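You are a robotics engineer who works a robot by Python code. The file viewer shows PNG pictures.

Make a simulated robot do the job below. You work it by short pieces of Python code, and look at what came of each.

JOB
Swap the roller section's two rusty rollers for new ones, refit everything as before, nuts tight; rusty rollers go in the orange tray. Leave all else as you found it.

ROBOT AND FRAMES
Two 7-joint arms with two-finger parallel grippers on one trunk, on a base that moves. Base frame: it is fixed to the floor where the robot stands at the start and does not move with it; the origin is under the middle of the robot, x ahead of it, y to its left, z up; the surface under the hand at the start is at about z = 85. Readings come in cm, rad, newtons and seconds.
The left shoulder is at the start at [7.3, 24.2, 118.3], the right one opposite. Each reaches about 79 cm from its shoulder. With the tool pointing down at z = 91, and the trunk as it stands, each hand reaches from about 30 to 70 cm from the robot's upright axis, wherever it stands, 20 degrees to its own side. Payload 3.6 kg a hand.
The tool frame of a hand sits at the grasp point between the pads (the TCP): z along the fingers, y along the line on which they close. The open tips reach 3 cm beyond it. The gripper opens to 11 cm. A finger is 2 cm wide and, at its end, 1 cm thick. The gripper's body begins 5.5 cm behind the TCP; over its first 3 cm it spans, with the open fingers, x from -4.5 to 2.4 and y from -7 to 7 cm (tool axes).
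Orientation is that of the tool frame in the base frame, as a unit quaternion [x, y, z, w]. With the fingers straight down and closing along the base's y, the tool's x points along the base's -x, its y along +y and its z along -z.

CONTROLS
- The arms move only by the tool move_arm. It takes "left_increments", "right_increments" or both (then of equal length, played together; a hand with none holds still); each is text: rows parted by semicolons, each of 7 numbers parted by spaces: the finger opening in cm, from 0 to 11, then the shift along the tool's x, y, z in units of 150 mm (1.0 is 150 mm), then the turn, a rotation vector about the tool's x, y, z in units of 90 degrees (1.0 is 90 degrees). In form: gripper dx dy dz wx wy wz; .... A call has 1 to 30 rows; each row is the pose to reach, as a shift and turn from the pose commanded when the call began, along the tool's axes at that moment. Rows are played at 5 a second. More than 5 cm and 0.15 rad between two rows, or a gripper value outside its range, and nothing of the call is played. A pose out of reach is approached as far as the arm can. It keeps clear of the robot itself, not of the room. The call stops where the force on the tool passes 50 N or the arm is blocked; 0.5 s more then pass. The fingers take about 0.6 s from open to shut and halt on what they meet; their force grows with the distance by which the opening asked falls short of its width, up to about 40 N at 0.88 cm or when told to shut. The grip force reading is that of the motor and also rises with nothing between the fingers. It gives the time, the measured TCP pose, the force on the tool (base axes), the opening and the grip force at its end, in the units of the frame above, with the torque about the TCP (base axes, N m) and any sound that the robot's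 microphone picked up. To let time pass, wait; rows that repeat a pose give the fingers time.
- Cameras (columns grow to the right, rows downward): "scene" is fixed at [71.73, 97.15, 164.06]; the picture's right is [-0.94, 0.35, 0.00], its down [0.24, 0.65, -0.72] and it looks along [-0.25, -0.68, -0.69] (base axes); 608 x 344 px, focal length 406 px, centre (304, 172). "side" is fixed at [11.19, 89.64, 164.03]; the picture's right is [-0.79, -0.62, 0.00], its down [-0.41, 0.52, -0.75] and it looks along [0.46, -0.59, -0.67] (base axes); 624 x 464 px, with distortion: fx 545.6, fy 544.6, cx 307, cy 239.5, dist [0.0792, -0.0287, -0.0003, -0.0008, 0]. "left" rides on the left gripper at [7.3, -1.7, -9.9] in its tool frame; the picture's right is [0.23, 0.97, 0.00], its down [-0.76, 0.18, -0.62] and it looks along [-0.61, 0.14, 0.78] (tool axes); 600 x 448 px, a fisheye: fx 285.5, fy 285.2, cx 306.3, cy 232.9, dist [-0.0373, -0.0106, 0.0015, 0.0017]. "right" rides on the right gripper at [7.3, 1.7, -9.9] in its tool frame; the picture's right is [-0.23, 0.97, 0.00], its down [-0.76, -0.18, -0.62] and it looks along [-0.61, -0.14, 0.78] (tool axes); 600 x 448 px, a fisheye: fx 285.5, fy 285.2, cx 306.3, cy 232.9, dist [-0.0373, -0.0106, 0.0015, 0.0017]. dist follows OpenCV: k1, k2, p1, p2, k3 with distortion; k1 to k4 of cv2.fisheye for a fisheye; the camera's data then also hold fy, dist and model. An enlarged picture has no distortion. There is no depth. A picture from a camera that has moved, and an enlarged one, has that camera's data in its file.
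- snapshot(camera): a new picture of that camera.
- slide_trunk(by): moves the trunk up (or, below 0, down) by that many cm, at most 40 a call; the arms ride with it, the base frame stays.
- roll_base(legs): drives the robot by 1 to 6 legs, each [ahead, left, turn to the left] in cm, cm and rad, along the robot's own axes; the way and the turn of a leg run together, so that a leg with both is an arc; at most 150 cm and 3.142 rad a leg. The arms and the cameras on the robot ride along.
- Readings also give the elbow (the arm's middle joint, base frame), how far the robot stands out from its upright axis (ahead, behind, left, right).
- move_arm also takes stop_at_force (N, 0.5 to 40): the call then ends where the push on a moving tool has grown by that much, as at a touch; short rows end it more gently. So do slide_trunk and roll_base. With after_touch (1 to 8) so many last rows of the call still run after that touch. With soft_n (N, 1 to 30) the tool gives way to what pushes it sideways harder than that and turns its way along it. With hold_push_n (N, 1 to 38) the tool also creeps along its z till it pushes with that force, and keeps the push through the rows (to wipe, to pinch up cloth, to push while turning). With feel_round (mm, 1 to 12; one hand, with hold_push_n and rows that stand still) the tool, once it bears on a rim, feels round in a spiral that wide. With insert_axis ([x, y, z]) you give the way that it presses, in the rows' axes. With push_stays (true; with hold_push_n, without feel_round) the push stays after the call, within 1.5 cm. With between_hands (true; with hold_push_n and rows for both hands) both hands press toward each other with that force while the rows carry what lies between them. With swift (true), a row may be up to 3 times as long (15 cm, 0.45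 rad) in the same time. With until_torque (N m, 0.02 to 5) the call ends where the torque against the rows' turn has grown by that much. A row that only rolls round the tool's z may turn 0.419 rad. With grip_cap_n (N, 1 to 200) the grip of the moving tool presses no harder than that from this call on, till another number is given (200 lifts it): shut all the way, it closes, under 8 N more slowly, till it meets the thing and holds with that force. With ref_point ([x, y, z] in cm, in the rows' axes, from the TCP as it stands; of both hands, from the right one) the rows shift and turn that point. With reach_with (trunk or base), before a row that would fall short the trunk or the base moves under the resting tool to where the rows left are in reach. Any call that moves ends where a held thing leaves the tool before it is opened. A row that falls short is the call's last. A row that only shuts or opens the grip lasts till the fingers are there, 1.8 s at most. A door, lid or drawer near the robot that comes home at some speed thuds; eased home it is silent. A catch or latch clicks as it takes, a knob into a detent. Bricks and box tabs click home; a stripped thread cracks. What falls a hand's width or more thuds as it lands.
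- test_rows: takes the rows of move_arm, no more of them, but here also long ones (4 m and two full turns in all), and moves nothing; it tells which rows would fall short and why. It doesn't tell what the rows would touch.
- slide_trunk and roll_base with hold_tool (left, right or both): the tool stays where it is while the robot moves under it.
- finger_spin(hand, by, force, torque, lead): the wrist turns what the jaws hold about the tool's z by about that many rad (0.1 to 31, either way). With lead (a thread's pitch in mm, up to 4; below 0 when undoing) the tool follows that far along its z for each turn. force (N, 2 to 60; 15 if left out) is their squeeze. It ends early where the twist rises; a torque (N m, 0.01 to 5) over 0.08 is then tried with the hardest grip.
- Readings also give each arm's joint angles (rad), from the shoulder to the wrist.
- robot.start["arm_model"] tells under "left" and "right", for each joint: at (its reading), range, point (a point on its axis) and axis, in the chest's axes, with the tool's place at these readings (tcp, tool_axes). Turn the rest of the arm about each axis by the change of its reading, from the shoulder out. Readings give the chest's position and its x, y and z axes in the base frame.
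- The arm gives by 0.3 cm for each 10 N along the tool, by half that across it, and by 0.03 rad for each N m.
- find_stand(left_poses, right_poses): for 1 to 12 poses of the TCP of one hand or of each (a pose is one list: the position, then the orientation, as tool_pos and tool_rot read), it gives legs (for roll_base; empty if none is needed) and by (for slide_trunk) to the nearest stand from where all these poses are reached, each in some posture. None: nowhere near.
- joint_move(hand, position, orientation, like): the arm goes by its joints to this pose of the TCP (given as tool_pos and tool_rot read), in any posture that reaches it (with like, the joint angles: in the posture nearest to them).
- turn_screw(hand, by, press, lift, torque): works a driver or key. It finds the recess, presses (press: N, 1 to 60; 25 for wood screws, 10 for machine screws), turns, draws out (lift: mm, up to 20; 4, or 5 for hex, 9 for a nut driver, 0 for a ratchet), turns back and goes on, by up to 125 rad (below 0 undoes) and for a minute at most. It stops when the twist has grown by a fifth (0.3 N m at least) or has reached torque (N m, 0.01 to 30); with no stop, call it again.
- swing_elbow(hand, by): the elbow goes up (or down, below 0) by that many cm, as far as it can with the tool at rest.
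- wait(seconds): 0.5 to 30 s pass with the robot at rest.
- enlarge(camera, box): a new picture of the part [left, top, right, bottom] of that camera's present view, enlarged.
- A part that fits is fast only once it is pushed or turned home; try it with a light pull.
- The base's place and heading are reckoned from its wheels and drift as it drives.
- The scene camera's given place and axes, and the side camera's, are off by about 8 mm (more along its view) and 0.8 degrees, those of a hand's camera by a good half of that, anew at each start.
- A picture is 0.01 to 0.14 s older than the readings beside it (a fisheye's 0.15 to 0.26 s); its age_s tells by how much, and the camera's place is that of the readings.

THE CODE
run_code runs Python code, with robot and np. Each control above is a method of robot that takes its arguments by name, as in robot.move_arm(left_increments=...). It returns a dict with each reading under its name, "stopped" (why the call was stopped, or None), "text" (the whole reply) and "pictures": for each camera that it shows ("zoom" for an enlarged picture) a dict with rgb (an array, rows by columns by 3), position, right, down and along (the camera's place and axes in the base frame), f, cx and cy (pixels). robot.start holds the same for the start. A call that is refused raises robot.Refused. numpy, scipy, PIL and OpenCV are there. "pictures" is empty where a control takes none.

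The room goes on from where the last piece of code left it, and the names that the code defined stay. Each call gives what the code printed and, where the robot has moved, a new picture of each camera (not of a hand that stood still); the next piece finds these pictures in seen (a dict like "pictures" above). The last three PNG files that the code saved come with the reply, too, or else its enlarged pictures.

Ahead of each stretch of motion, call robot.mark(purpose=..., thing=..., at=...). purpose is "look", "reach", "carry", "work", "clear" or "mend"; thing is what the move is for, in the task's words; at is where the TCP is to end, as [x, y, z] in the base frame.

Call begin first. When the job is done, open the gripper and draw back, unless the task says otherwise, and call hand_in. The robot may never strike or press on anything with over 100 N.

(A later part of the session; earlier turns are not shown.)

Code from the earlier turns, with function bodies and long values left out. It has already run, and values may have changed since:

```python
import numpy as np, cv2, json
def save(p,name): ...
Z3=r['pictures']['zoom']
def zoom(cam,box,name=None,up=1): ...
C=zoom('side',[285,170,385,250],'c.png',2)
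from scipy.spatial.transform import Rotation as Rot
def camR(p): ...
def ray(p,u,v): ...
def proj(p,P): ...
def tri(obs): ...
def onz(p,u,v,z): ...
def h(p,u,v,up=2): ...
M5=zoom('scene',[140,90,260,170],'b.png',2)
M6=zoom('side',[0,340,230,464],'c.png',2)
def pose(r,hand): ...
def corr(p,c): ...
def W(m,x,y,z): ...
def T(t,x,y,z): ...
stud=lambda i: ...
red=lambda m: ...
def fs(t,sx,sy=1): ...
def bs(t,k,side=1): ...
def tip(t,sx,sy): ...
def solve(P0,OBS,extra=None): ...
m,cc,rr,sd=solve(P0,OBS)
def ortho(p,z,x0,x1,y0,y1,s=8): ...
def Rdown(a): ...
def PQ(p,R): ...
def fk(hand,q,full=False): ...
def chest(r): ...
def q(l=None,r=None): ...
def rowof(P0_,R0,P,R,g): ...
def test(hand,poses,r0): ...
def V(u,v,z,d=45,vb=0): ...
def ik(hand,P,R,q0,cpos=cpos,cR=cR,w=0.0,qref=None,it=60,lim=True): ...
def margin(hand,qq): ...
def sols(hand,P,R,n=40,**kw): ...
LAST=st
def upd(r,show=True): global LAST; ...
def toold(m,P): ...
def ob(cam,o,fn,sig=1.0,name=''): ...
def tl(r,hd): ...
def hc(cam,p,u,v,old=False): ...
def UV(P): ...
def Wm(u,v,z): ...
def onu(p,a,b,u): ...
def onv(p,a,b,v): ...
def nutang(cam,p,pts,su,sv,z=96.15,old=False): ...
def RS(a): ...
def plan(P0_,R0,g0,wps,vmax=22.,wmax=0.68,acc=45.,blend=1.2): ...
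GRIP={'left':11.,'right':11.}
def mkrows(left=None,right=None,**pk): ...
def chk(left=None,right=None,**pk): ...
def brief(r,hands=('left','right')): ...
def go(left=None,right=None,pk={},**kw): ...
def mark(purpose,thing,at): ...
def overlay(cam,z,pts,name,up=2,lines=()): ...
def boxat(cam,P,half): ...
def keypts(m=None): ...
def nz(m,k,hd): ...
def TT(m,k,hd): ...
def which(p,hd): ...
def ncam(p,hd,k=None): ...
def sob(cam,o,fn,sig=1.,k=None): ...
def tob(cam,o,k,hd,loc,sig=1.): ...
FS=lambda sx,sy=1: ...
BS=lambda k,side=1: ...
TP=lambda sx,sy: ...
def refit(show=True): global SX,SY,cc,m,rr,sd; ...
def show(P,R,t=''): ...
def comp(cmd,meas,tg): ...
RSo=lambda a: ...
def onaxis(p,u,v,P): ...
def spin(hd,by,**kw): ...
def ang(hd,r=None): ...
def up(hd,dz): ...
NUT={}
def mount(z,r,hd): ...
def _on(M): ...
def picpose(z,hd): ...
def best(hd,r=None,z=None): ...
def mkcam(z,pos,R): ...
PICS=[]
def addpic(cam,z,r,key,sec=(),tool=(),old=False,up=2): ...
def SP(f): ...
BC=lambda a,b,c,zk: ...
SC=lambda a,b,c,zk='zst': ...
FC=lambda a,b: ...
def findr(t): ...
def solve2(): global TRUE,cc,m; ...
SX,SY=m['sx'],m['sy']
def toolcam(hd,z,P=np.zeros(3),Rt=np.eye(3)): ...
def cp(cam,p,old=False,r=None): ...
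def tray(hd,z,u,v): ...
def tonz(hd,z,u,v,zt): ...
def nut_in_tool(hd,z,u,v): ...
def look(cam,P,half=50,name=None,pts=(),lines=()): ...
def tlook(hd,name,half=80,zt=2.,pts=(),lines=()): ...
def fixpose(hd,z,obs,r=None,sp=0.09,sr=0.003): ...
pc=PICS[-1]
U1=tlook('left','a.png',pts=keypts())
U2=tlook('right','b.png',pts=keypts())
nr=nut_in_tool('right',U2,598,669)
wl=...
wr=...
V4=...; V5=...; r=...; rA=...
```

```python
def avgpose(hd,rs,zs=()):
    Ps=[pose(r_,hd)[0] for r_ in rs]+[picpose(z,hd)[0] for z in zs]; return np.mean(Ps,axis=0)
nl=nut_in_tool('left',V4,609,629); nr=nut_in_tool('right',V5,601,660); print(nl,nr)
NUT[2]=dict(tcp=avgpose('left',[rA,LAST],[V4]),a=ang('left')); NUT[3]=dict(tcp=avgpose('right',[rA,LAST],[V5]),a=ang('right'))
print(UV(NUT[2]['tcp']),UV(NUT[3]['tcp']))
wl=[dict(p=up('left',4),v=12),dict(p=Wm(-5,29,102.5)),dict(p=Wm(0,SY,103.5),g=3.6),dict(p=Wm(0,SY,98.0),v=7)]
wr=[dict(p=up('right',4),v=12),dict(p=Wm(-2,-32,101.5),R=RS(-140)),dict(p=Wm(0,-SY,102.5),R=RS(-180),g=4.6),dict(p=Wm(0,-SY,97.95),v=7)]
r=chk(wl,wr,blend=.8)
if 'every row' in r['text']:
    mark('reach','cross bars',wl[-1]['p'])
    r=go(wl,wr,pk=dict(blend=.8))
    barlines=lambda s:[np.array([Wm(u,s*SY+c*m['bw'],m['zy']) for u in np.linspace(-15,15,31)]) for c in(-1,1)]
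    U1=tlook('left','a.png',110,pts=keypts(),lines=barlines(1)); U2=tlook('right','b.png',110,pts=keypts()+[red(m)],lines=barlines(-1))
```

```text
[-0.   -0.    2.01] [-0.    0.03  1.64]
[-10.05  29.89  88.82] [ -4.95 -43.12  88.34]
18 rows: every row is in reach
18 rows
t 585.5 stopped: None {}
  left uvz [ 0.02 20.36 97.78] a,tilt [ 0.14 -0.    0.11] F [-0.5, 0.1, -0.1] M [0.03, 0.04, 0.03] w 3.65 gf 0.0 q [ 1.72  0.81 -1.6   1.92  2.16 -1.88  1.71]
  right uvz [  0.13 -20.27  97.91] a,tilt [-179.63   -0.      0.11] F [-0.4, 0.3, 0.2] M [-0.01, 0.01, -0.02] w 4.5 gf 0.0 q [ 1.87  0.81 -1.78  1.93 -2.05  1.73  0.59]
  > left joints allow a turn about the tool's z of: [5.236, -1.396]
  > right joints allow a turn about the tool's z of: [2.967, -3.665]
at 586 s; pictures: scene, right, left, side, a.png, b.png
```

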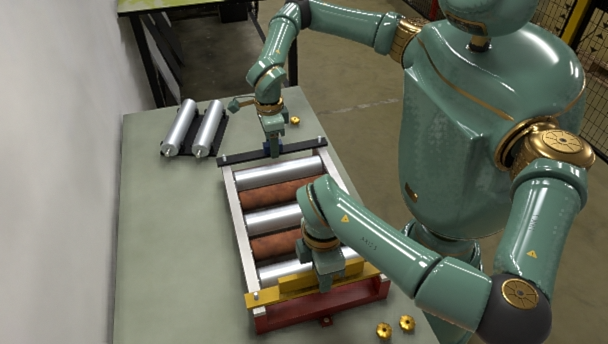

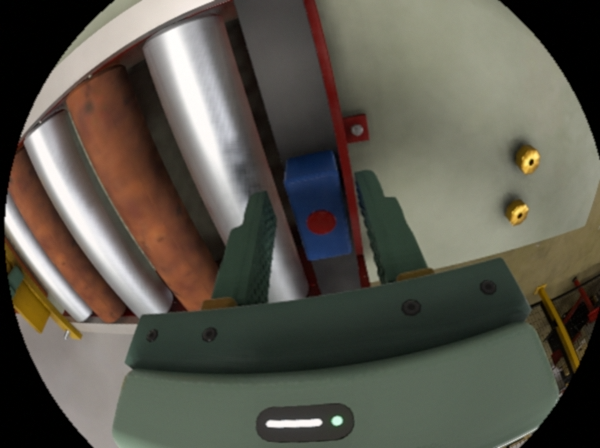

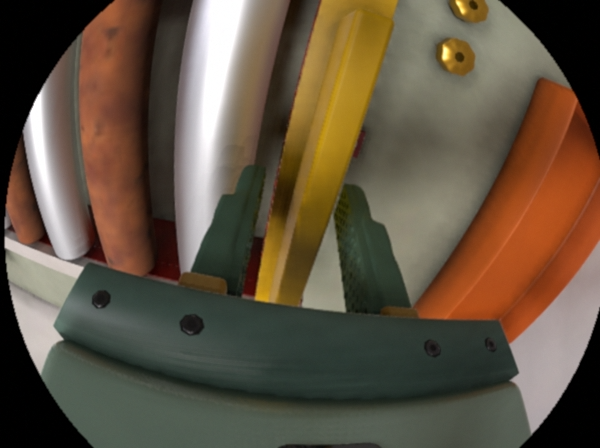

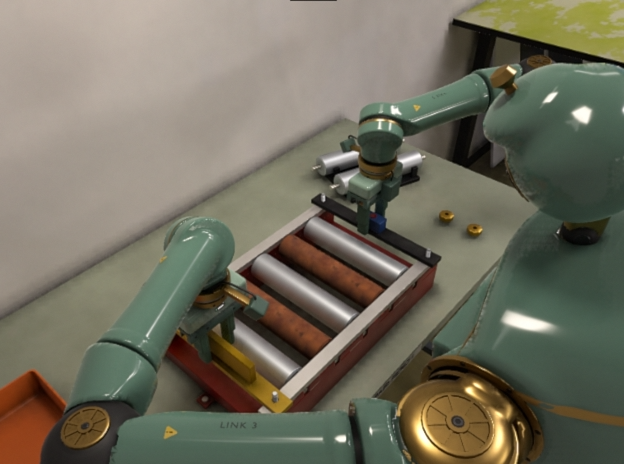

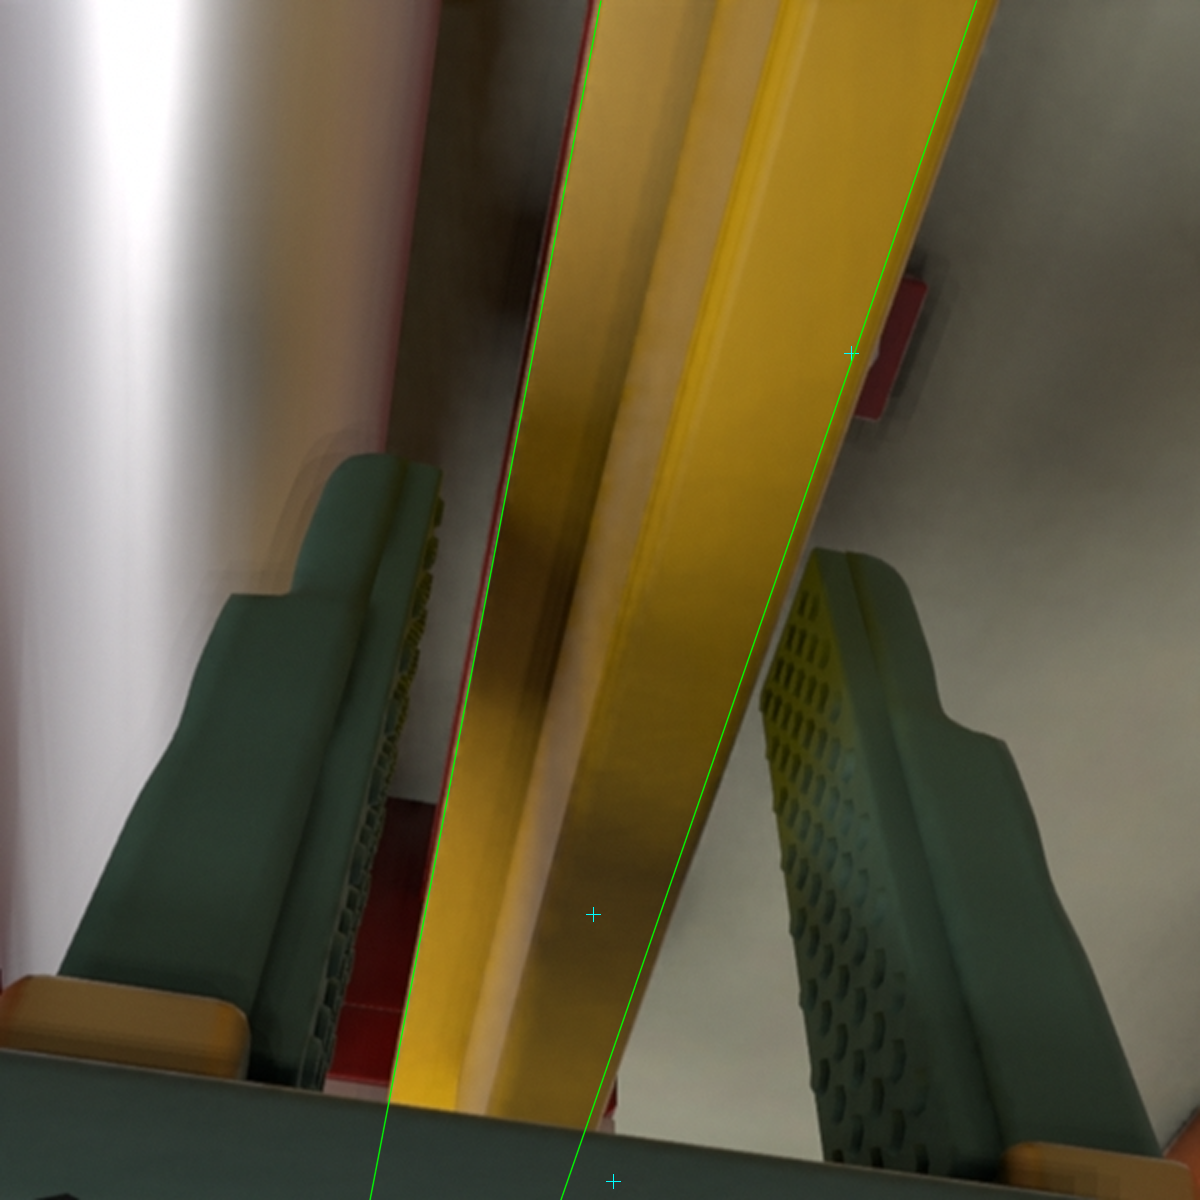

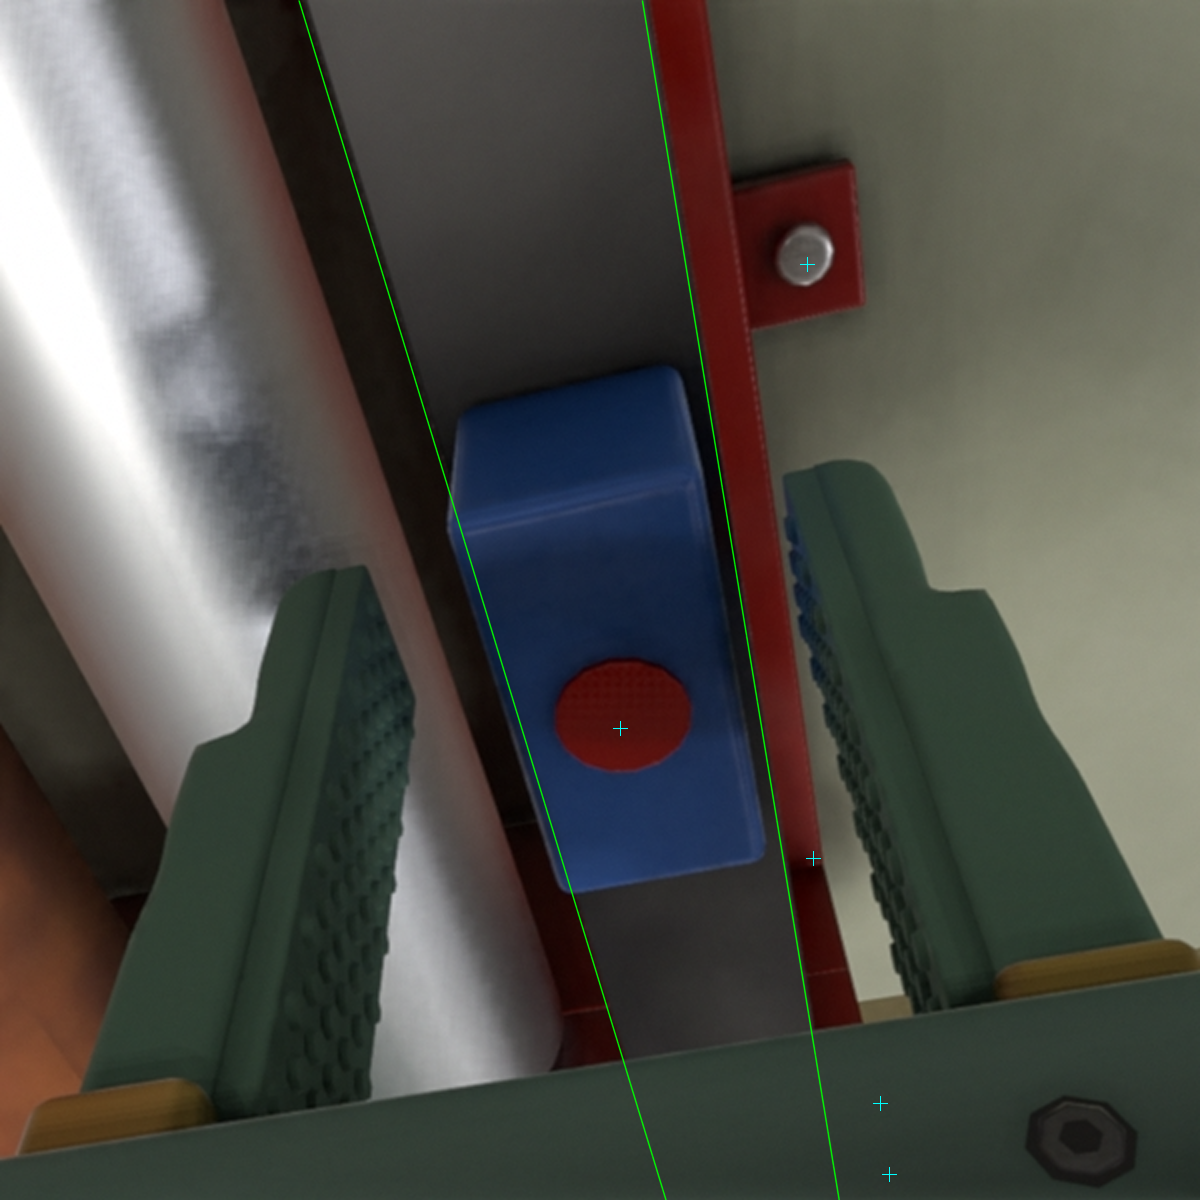

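```python
print(list(LAST['pictures']))
for hd,z in (('left',U1),('right',U2)):
    show(*pose(LAST,hd),'read'); show(*picpose(z,hd),'zoom'); 
    if hd in LAST['pictures']: show(*picpose(LAST['pictures'][hd],hd),'reply')
    cp_,cR_=chest(LAST); P,O=fk(hd,LAST[hd+'_joint angles']); show(cp_+cR_@P,_on(cR_@O),'fk')
P,R,c,f=fixpose('right',U2,[((623,715),red(m)),((805,254),Wm(0,-m['lug'],m['zlug']))]); show(P,R,'right true'); print(f)
EST={}
def cur(hd):
    if EST.get(hd,(None,))[0] is LAST: return EST[hd][1]
    return best(hd)
EST['right']=(LAST,(P,R)); EST['left']=(LAST,best('left',LAST,U1))
def mkrows(left=None,right=None,**pk):
    pl={}
    for hd,w in (('left',left),('right',right)):
        if w: pl[hd]=plan(*cur(hd),GRIP[hd],w,**pk)
    n=max(len(v) for v in pl.values())
    for hd in pl: pl[hd]+=[pl[hd][-1]]*(n-len(pl[hd]))
    return pl,n
def go(left=None,right=None,pk={},**kw):
    pl,n=mkrows(left,right,**pk); org={hd:cur(hd) for hd in pl}; k=int(np.ceil(n/30)); c=int(np.ceil(n/k))
    for i in range(0,n,c):
        r=robot.move_arm(**{hd+'_increments':';'.join(rowof(*org[hd],*x) for x in pl[hd][i:i+c]) for hd in pl},**kw); upd(r,False)
        for hd in pl: j=min(i+c,n)-1; org[hd]=pl[hd][j][:2]; GRIP[hd]=pl[hd][j][2]
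        if r['stopped']: break
    print(n,'rows'); brief(r,tuple(pl)); return r
def up(hd,dz): return cur(hd)[0]+[0,0,dz]
def brief(r,hands=('left','right')):
    print('t',r['time'],'stopped:',r['stopped'])
    for hd in hands:
        P,R=best(hd,r); e=Rot.from_matrix(R@RS(0).T).as_euler('ZYX',degrees=True)
        print(' ',hd,'uvz',UV(P),'a,tilt',e,'F',r.get(hd+'_mean force',r[hd+'_contact_force']),'M',r[hd+'_moment'],'w',r[hd+'_gripper_width'],'gf',r[hd+'_finger_force'],'q',np.array(r[hd+'_joint angles']))
    known=('time','left_','right_','trunk travel','robot x','stands out','chest ','left joints allow','right joints allow')
    for l in r['text'].split('\n'):
        if not l.startswith(known): print('  >',l)
mark('reach','cross bars',Wm(0,SY,97.95))
r=go([dict(p=Wm(0,SY,97.95),R=RS(0),g=2.2,v=3),dict(g=0,hold=1)],[dict(p=Wm(0,-SY,97.95),R=RS(-180),g=3.2,v=3),dict(g=0,hold=1)])
rBar=LAST
```

```text
[]
read [ 0.02 20.36 97.78] [ 0.14 -0.    0.11]
zoom [-0.02 20.22 97.8 ] [0.18 0.13 0.11]
fk [-0.13 20.12 97.85] [0.11 0.14 0.07]
read [  0.13 -20.27  97.91] [-179.63   -0.      0.11]
zoom [  0.25 -20.29  97.95] [-179.64   -0.14    0.22]
fk [ -0.01 -20.38  97.89] [-179.6    -0.02    0.12]
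right true [  0.09 -20.24  98.  ] [-179.66   -0.14    0.23]
[-0.45  0.2   0.63  0.45]
2 rows
t 586.7 stopped: None
  left uvz [ 0.09 20.54 97.86] a,tilt [ 0.02 -0.34 -0.01] F [0.2, 0.6, -0.4] M [0.08, 0.46, -0.1] w 1.19 gf 39.7 q [ 1.72  0.82 -1.59  1.93  2.15 -1.87  1.7 ]
  right uvz [  0.01 -20.53  97.95] a,tilt [179.67   0.12  -0.23] F [0.5, -0.6, 3.2] M [0.02, 0.42, 0.1] w 2.33 gf 39.9 q [ 1.87  0.82 -1.78  1.94 -2.05  1.73  0.59]
at 587 s; pictures: scene, right, left, side
```

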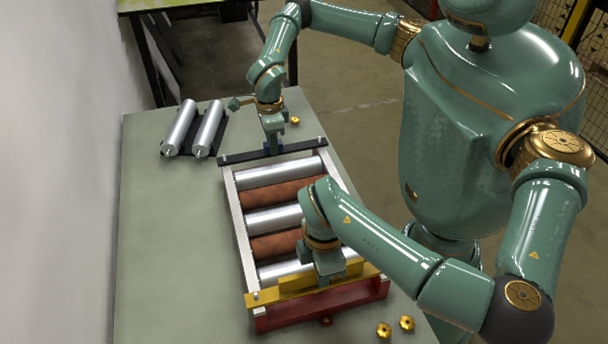

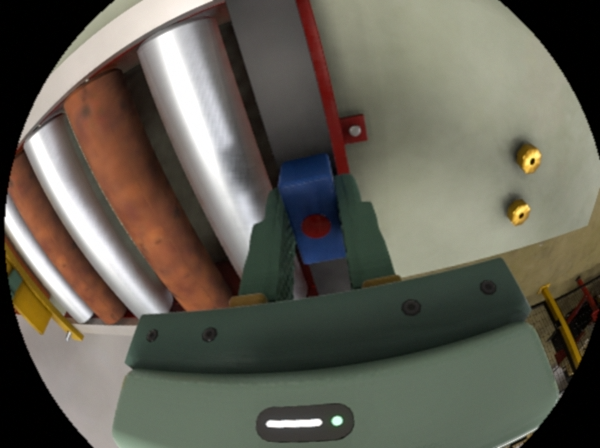

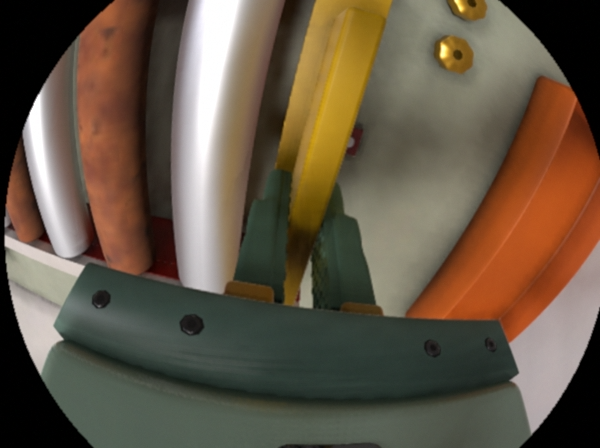

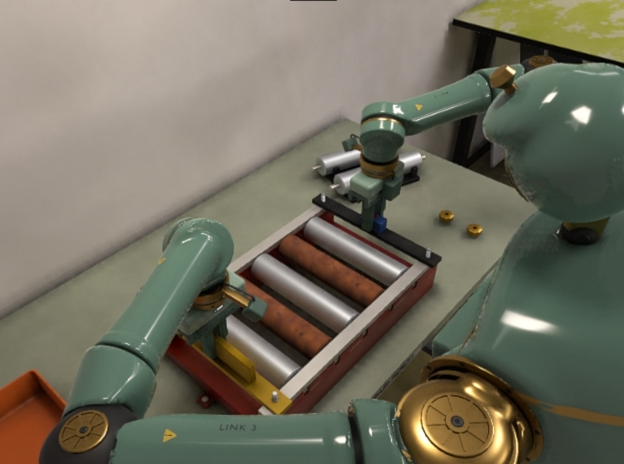

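```python
_BC={}
def best(hd,r=None,z=None):
    r=r or LAST; key=(id(r),hd)
    if key not in _BC:
        if z is None and r is LAST: z=robot.snapshot(camera=hd)['pictures'][hd]
        ps=[pose(r,hd)]+([picpose(z,hd)] if z is not None else [])
        cp_,cR_=chest(r); P,O=fk(hd,r[hd+'_joint angles']); ps.append((cp_+cR_@P+[.06,.02,-.08],cR_@O)); w=np.array([1.]*(len(ps)-1)+[.6])
        _BC[key]=(sum(a*p[0] for a,p in zip(w,ps))/w.sum(),_on(sum(a*p[1] for a,p in zip(w,ps))))
    return _BC[key]
mark('carry','cross bars',up('left',4.5))
r=go([dict(p=up('left',4.5),v=4)],[dict(p=up('right',4.5),v=4)])
U1=look('scene',Wm(0,SY,97),90,'a.png',keypts()); U2=look('scene',Wm(0,-SY,97),75,'b.png',keypts())
```

```text
6 rows
t 588.8 stopped: None
  left uvz [ -0.06  20.52 102.63] a,tilt [ 0.17 -0.35 -0.11] F [0.0, 0.5, -3.2] M [-0.02, 0.0, 0.0] w 1.19 gf 39.8 q [ 1.84  0.82 -1.59  1.92  2.3  -1.95  1.74]
  right uvz [  0.04 -20.61 102.46] a,tilt [179.77   0.45  -0.06] F [0.8, -0.9, -2.1] M [-0.01, -0.04, -0.01] w 2.33 gf 39.6 q [ 1.96  0.82 -1.75  1.95 -2.    1.82  0.55]
at 589 s; pictures: scene, right, left, side, a.png, b.png
```

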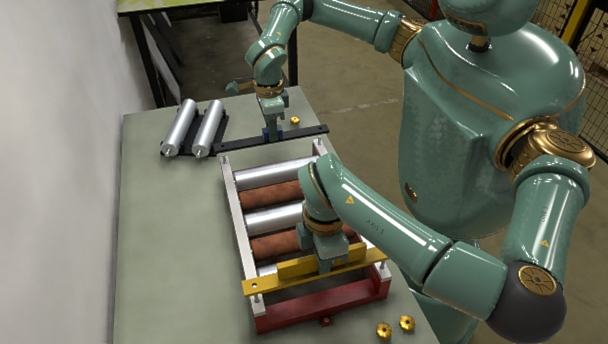

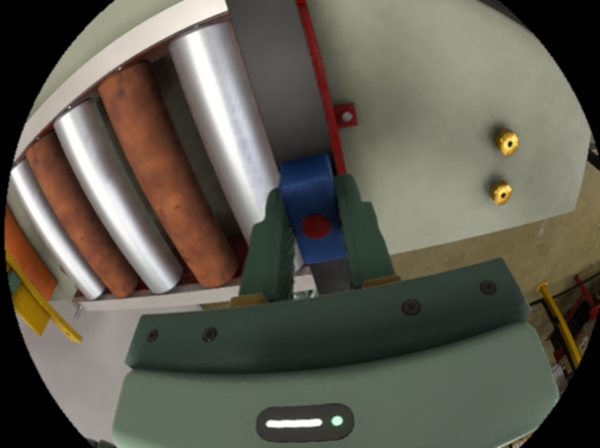

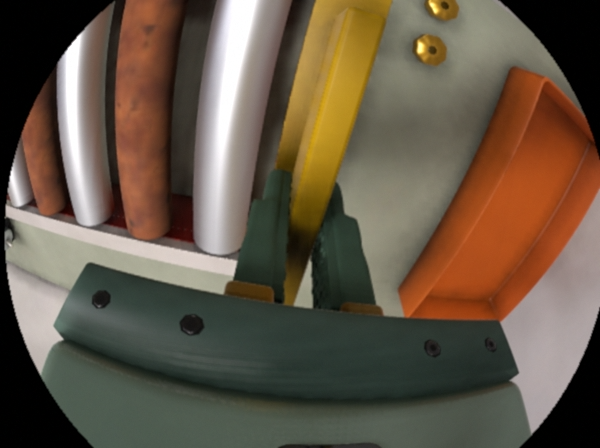

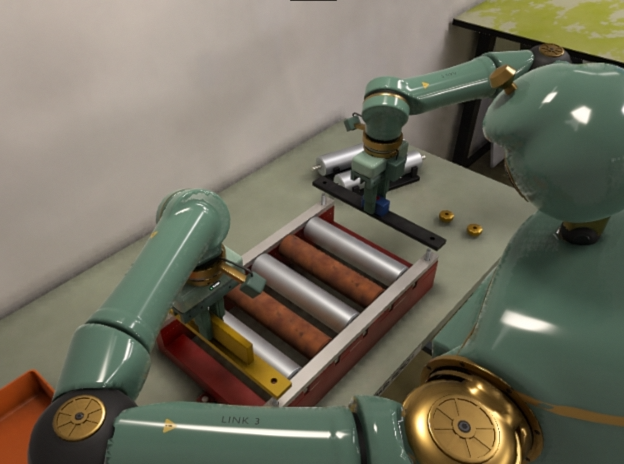

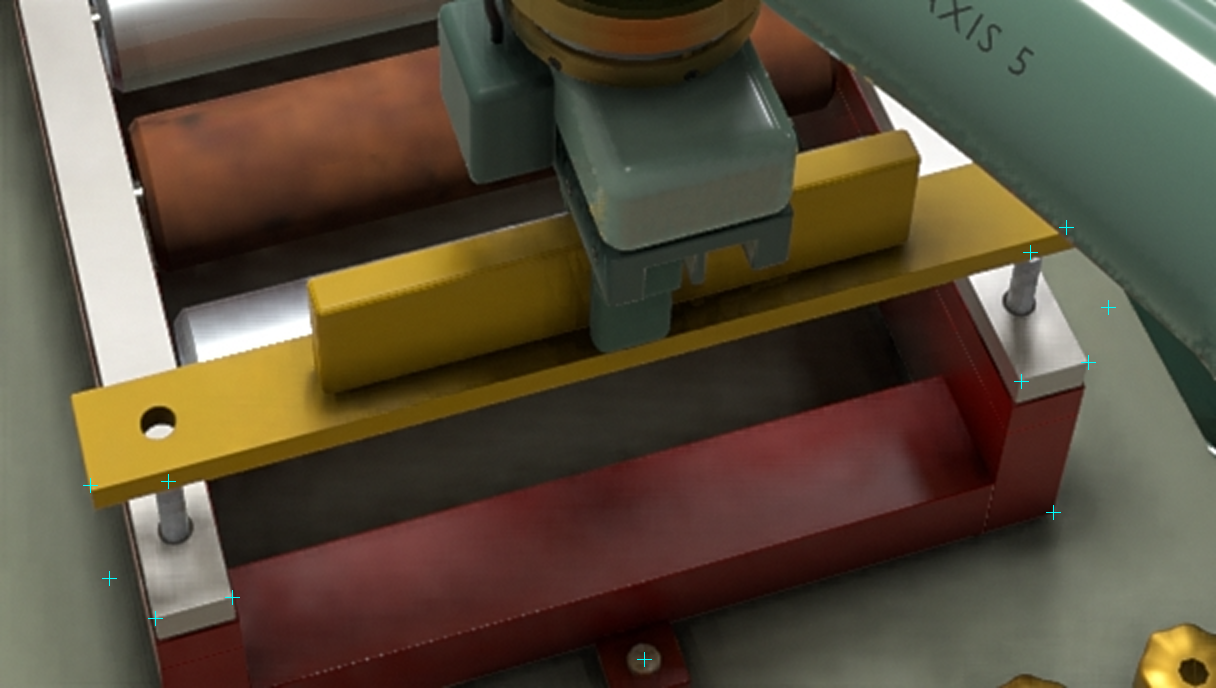

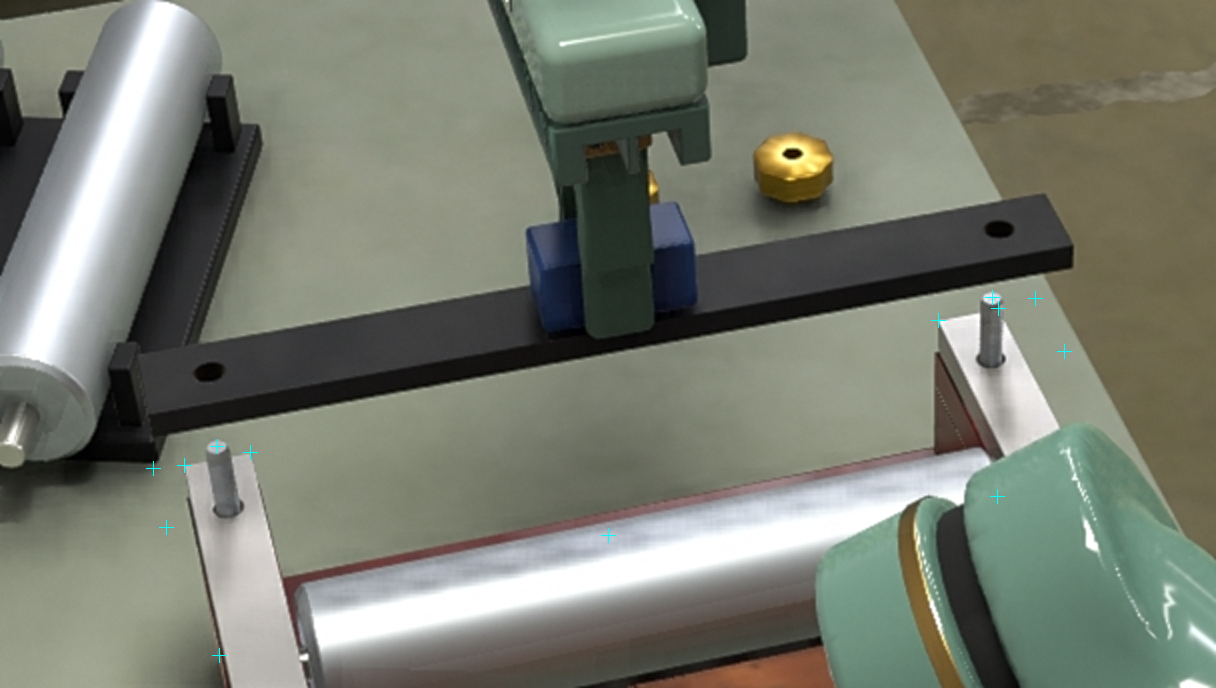

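```python
print('holder corners',UV(onz(*hc('scene',U2,158,460),85)),UV(onz(*hc('scene',U2,262,145),85)))
print('table edge',UV(onz(*hc('scene',U2,895,0),85)),UV(onz(*hc('scene',U2,1210,590),85)))
print('tray',[UV(onz(*hc('side',M6,*uv),91)) for uv in ((175,305),(735,915),(0,412))])
print('axle ends',UV(tri([hc('scene',M5,590,568),hc('side',C,571,198)])[0]),UV(tri([hc('scene',M5,322,559),hc('side',Z3,307,355)])[0]))
PB={hd:best(hd,rBar) for hd in('left','right')}; dz=m['zst']-m['zt']
for hd in PB: show(*PB[hd],hd)
zl=PB['left'][0][2]-dz; zr=PB['right'][0][2]-dz
wl=[dict(p=Wm(3,29,103.2),R=RS(0)),dict(p=Wm(8.3,29.5,93)),dict(p=Wm(8.3,29.5,zl),v=4)]
wr=[dict(p=Wm(-1,-29,103),R=RS(-180)),dict(p=Wm(-2.8,-35.5,93)),dict(p=Wm(-2.8,-35.5,zr),v=4)]
r=chk(wl,wr,blend=.9)
```

```text
holder corners [ 14.74 -33.78  85.  ] [  8.04 -52.22  85.  ]
table edge [-19.87 -54.77  85.  ] [-19.69 -16.04  85.  ]
tray [array([21.62, 40.25, 91.  ]), array([-5.58, 40.07, 91.  ]), array([21.92, 45.34, 91.  ])]
axle ends [ 19.75 -31.32  88.66] [ 28.3  -34.84  88.35]
left [ 0.02 20.49 97.92] [ 0.04 -0.36 -0.03]
right [  0.08 -20.55  97.94] [179.66   0.09  -0.23]
12 rows: every row is in reach
at 589 s; pictures: scene, side
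```

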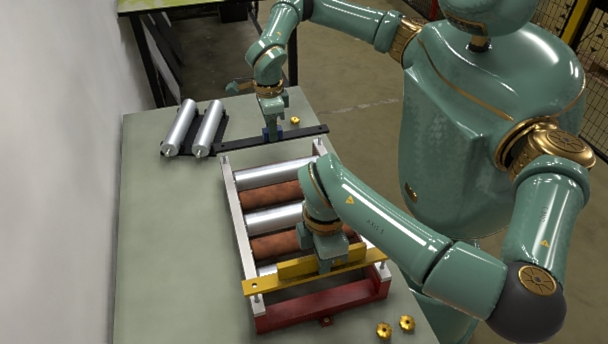

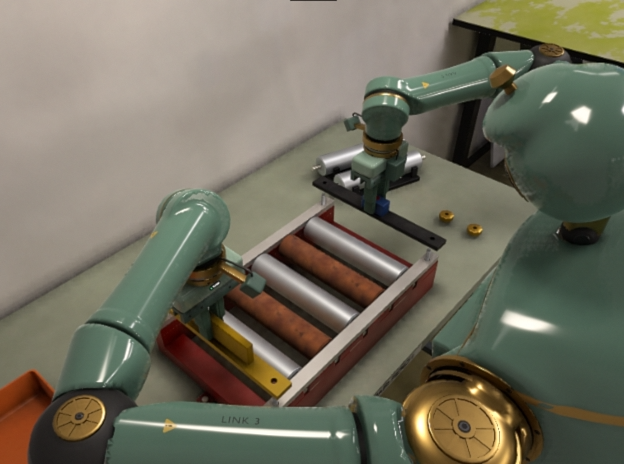

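```python
wr=[dict(p=Wm(-1,-29,103),R=RS(-180)),dict(p=Wm(-3.2,-35.5,93)),dict(p=Wm(-3.2,-35.5,zr),v=4)]
mark('carry','cross bars',wl[-1]['p'])
r=go(wl,wr,pk=dict(blend=.9))
```

```text
12 rows
t 591.6 stopped: None
  left uvz [ 8.4  29.63 89.18] a,tilt [ 0.02 -0.25  0.  ] F [0.4, 0.2, -2.6] M [-0.02, -0.35, -0.01] w 1.19 gf 40.0 q [ 1.49  0.8  -1.53  1.46  1.94 -1.71  1.18]
  right uvz [ -3.33 -35.42  89.23] a,tilt [179.71   0.12  -0.22] F [0.3, -0.9, 1.1] M [-0.03, -0.04, -0.02] w 2.33 gf 39.7 q [ 1.73  1.22 -1.9   1.97 -2.13  1.5   0.34]
at 592 s; pictures: scene, right, left, side
```

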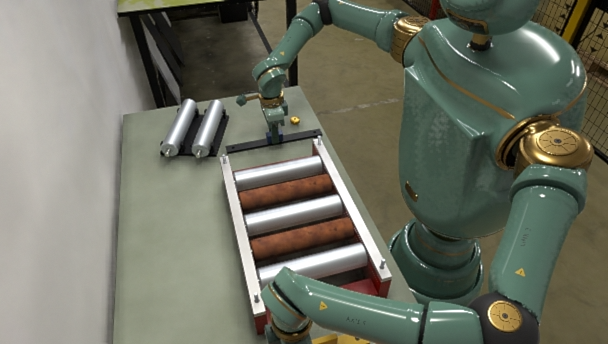

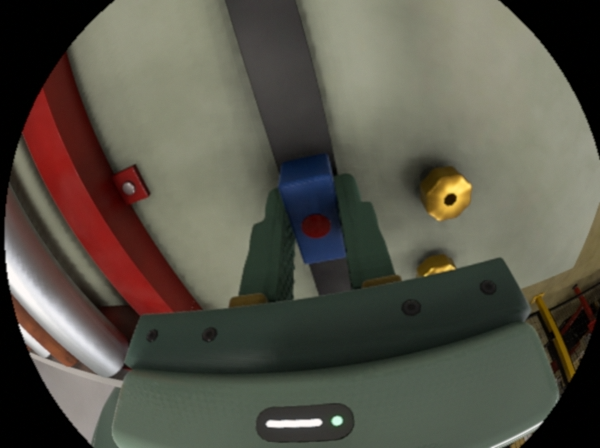

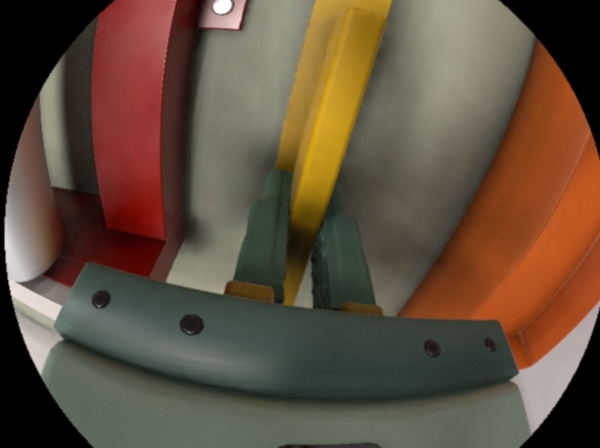

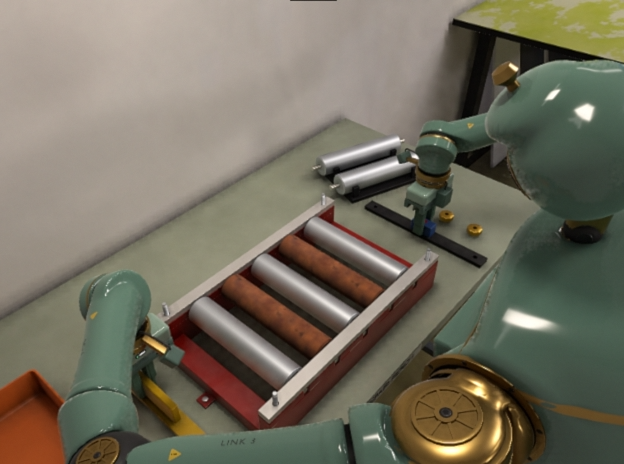

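```python
BAR={hd:best(hd) for hd in('left','right')}
ZS=95.7
wl=[dict(p=up('left',5),v=12),dict(p=Wm(4,25,101),R=RS(-15)),dict(p=Wm(-SX,3.75,101.5),R=RS(-90),g=3.4),dict(p=Wm(-SX,3.75,ZS+.05),v=6)]
wr=[dict(p=up('right',5),v=12),dict(p=Wm(0,-29,101),R=RS(-165)),dict(p=Wm(SX,-3.75,101.5),R=RS(-90),g=3.4),dict(p=Wm(SX,-3.75,ZS+.05),v=6)]
r=chk(wl,wr,blend=.9)
if 'every row' in r['text']:
    mark('clear','cross bars',up('left',5))
    r=go([dict(g=3.6,hold=1)],[dict(g=4.4,hold=1)])
    for hd in BAR: BAR[hd]=((BAR[hd][0]+best(hd)[0])/2,BAR[hd][1])
    mark('reach','keeper strips',wl[-1]['p'])
    r=go(wl,wr,pk=dict(blend=.9))
    striplines=lambda s,dz=0:[np.array([Wm(s*SX+c*m['stw'],v,m['zst']+dz) for v in np.linspace(-23,23,47)]) for c in(-1,1)]
    U1=tlook('left','a.png',110,pts=keypts(),lines=striplines(-1)); U2=tlook('right','b.png',110,pts=keypts(),lines=striplines(1))
```

```text
21 rows: every row is in reach
1 rows
t 592.2 stopped: None
  left uvz [ 8.36 29.62 89.02] a,tilt [0.07 0.27 0.18] F [-0.07, 0.22, -0.4] M [-0.01, -0.01, -0.01] w 3.57 gf 0.0 q [ 1.49  0.8  -1.53  1.45  1.95 -1.72  1.17]
  right uvz [ -3.32 -35.46  89.05] a,tilt [179.7    0.09  -0.23] F [0.24, -0.11, 0.5] M [-0.01, 0.01, -0.03] w 4.45 gf 0.1 q [ 1.72  1.22 -1.9   1.97 -2.14  1.5   0.35]
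21 rows
t 596.8 stopped: None
  left uvz [-13.11   3.77  95.92] a,tilt [-90.22  -0.17   0.03] F [-0.2, -0.5, 0.3] M [0.02, -0.02, 0.0] w 3.46 gf 0.1 q [ 1.55  0.36 -1.52  2.18  2.11 -2.03  0.91]
  right uvz [12.73 -3.62 95.76] a,tilt [-89.95  -0.28  -0.29] F [-0.3, 0.0, 0.5] M [-0.01, -0.01, 0.0] w 3.35 gf 0.1 q [ 1.81  0.08 -1.87  1.   -1.84  1.66 -1.18]
at 597 s; pictures: scene, right, left, side, a.png, b.png
```

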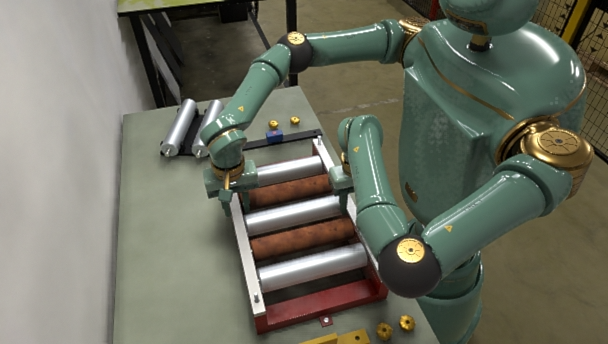

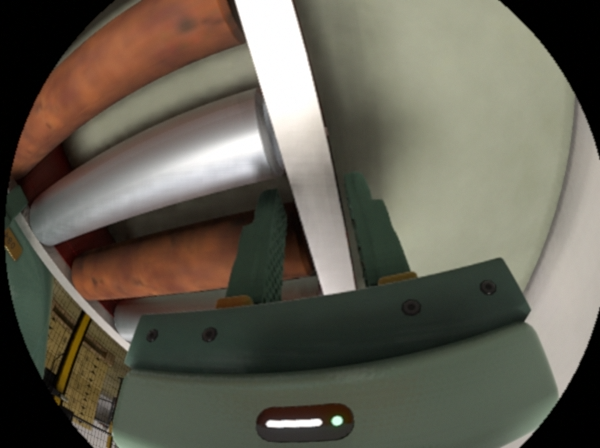

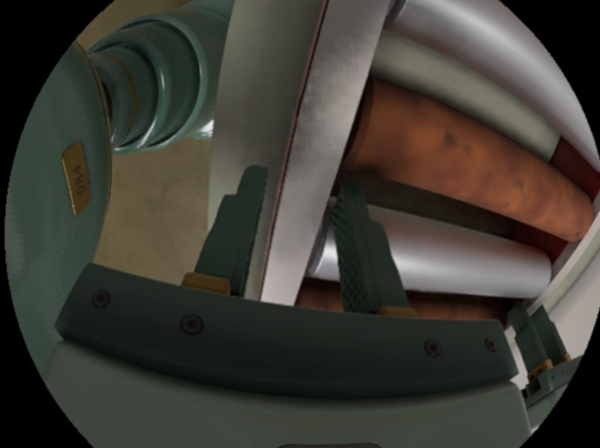

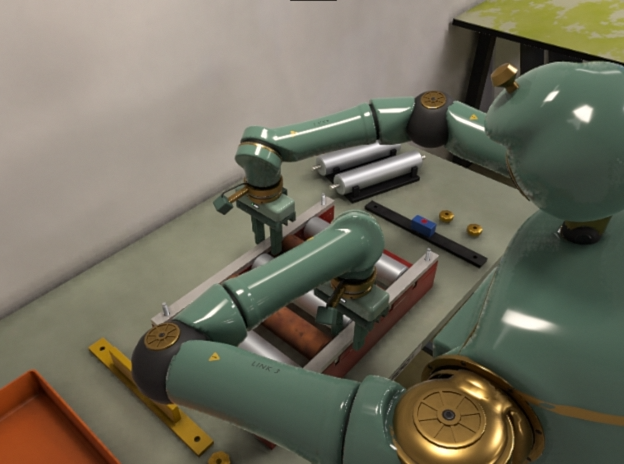

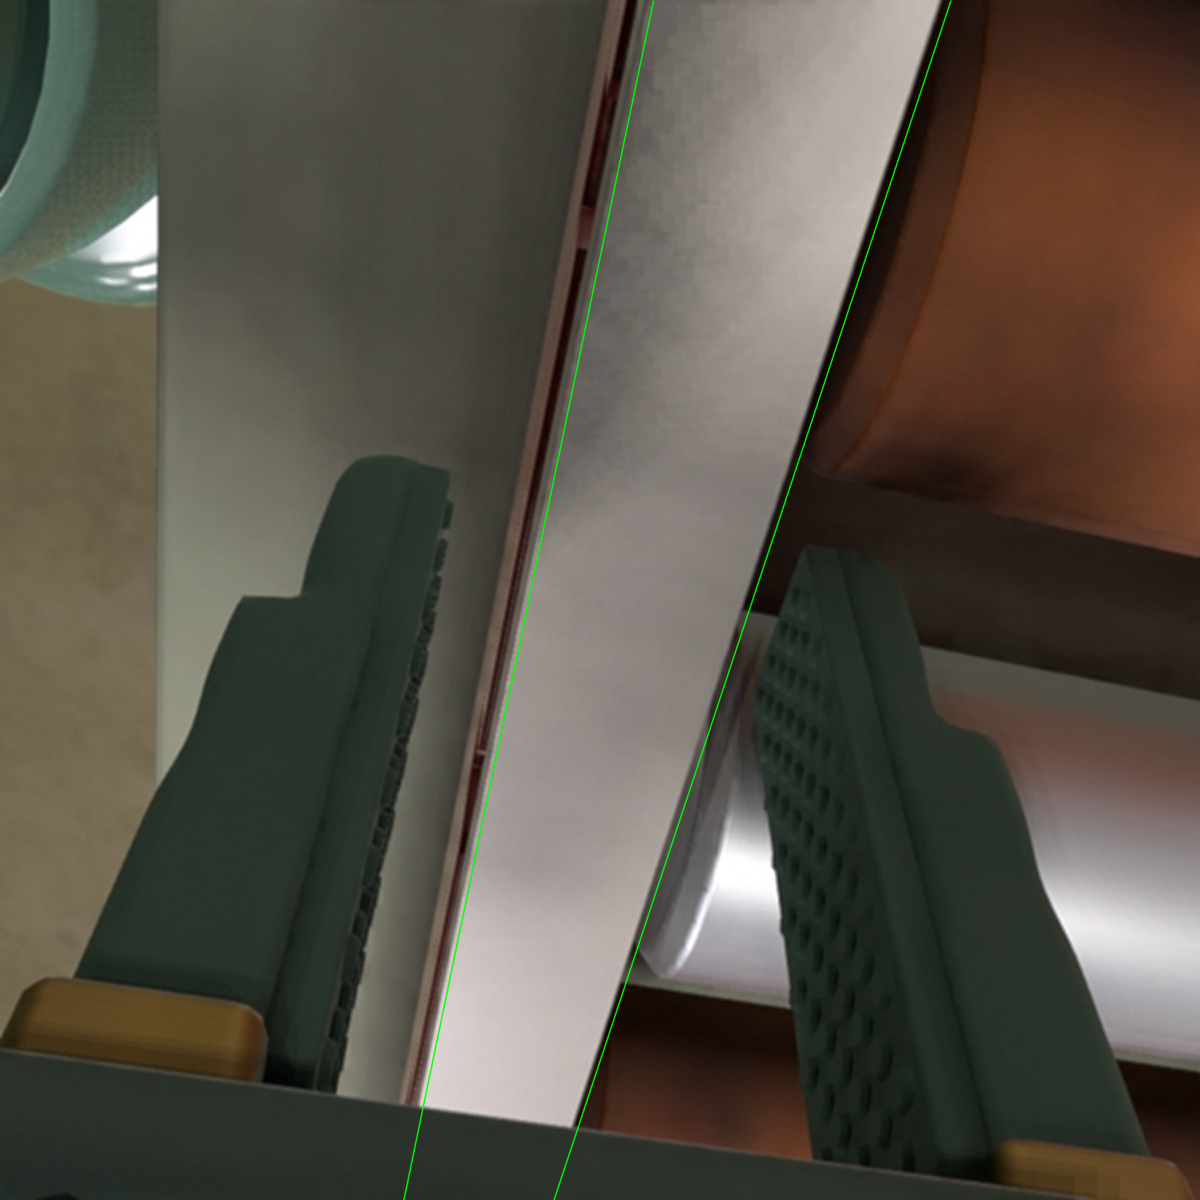

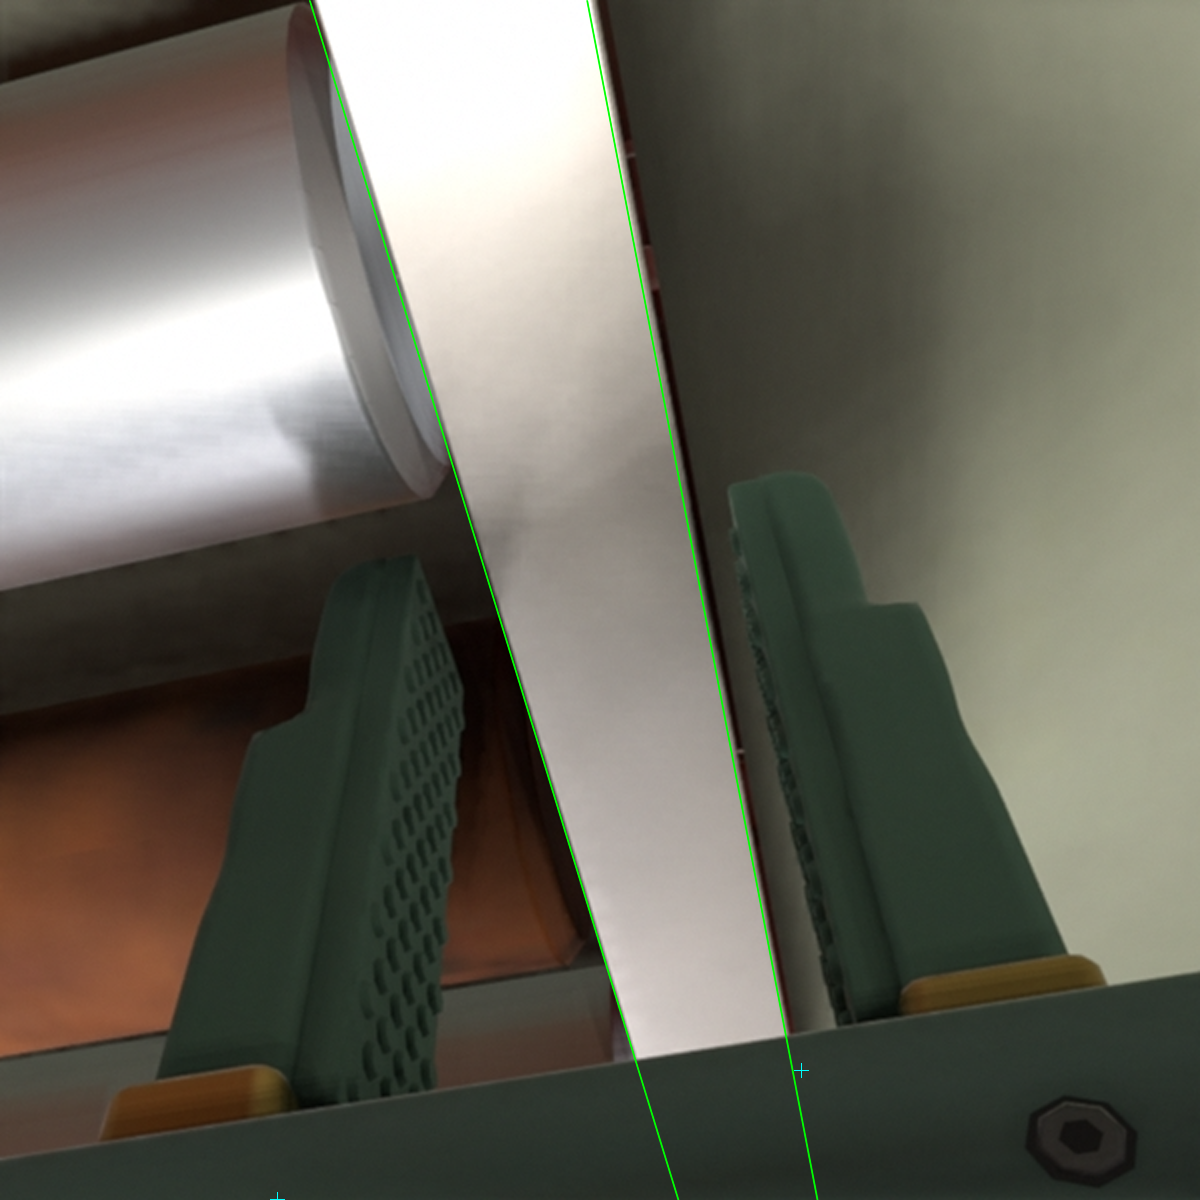

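```python
mark('reach','keeper strips',Wm(-SX,3.75,ZS))
r=go([dict(p=Wm(-SX-.04,3.75,95.68),R=RS(-90),g=3.0,v=3),dict(g=2.6,hold=1),dict(g=0,hold=1)],[dict(p=Wm(SX+.03,-3.75,95.68),R=RS(-90),g=3.0,v=3),dict(g=2.6,hold=1),dict(g=0,hold=1)])
rStrip=LAST; PS={hd:best(hd) for hd in('left','right')}
```

```text
3 rows
t 597.9 stopped: None
  left uvz [-12.92   3.89  95.62] a,tilt [-90.14  -0.14  -0.11] F [-0.15, 0.3, 0.12] M [0.01, -0.02, 0.04] w 2.15 gf 40.5 q [ 1.55  0.36 -1.52  2.18  2.1  -2.03  0.9 ]
  right uvz [12.95 -3.85 95.59] a,tilt [-89.96   0.43  -0.06] F [-0.32, 0.62, 0.14] M [0.16, 0.02, -0.02] w 2.14 gf 40.3 q [ 1.8   0.09 -1.86  0.99 -1.83  1.64 -1.19]
at 598 s; pictures: scene, right, left, side
```

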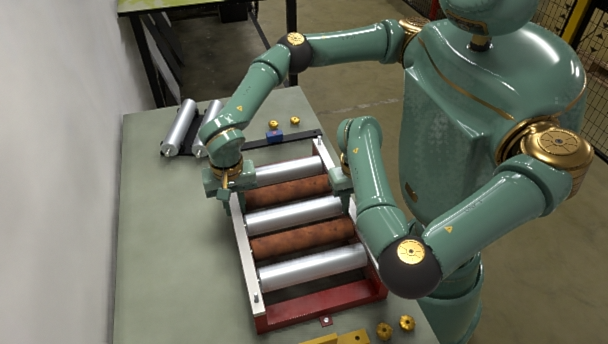

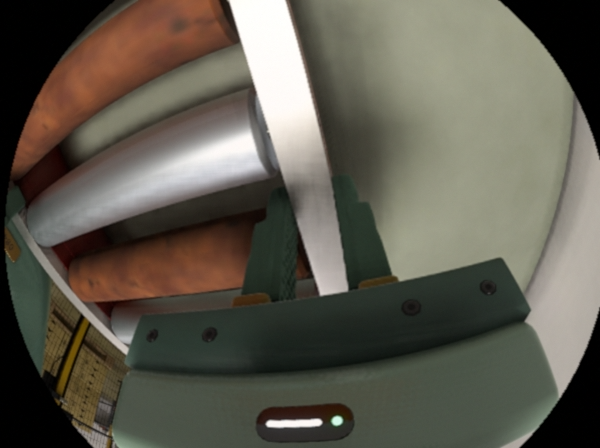

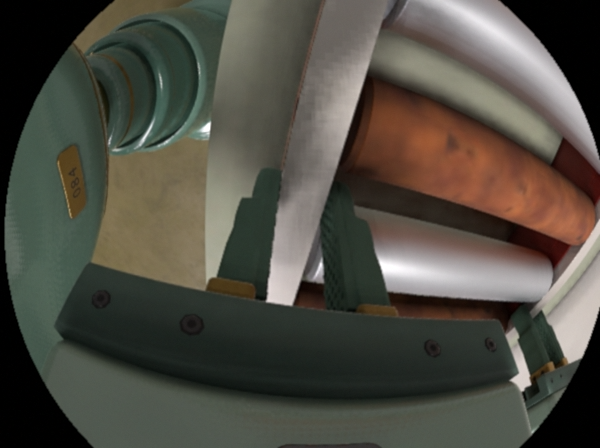

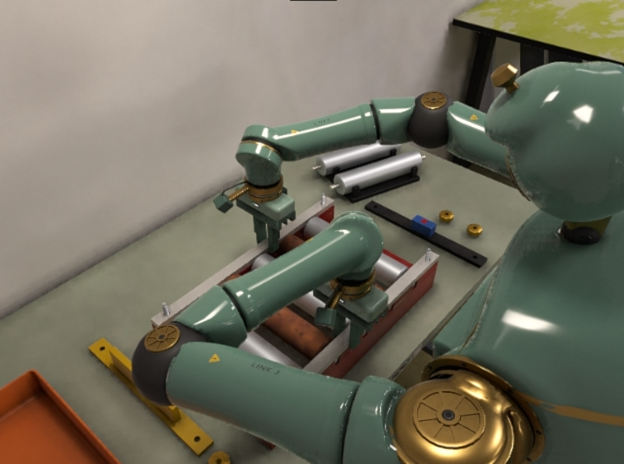

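```python
mark('carry','keeper strips',up('left',5.5))
r=go([dict(p=up('left',5.5),v=2.5)],[dict(p=up('right',5.5),v=2.5)],stop_at_force=12)
U1=look('scene',Wm(0,0,97),150,'a.png',keypts()); U2=look('side',Wm(0,0,97),170,'b.png',keypts())
```

```text
12 rows
t 600.8 stopped: None
  left uvz [-12.89   3.79 101.1 ] a,tilt [-90.15   0.01  -0.16] F [-0.1, -0.1, -2.2] M [0.13, -0.02, -0.01] w 2.15 gf 39.5 q [ 1.71  0.35 -1.48  2.17  2.29 -2.02  0.91]
  right uvz [ 13.1   -3.81 101.19] a,tilt [-89.96   0.18  -0.14] F [0.3, -0.5, -2.6] M [-0.13, 0.04, 0.03] w 2.14 gf 39.9 q [ 1.91  0.09 -1.85  0.99 -1.8   1.75 -1.24]
at 601 s; pictures: scene, right, left, side, a.png, b.png
```

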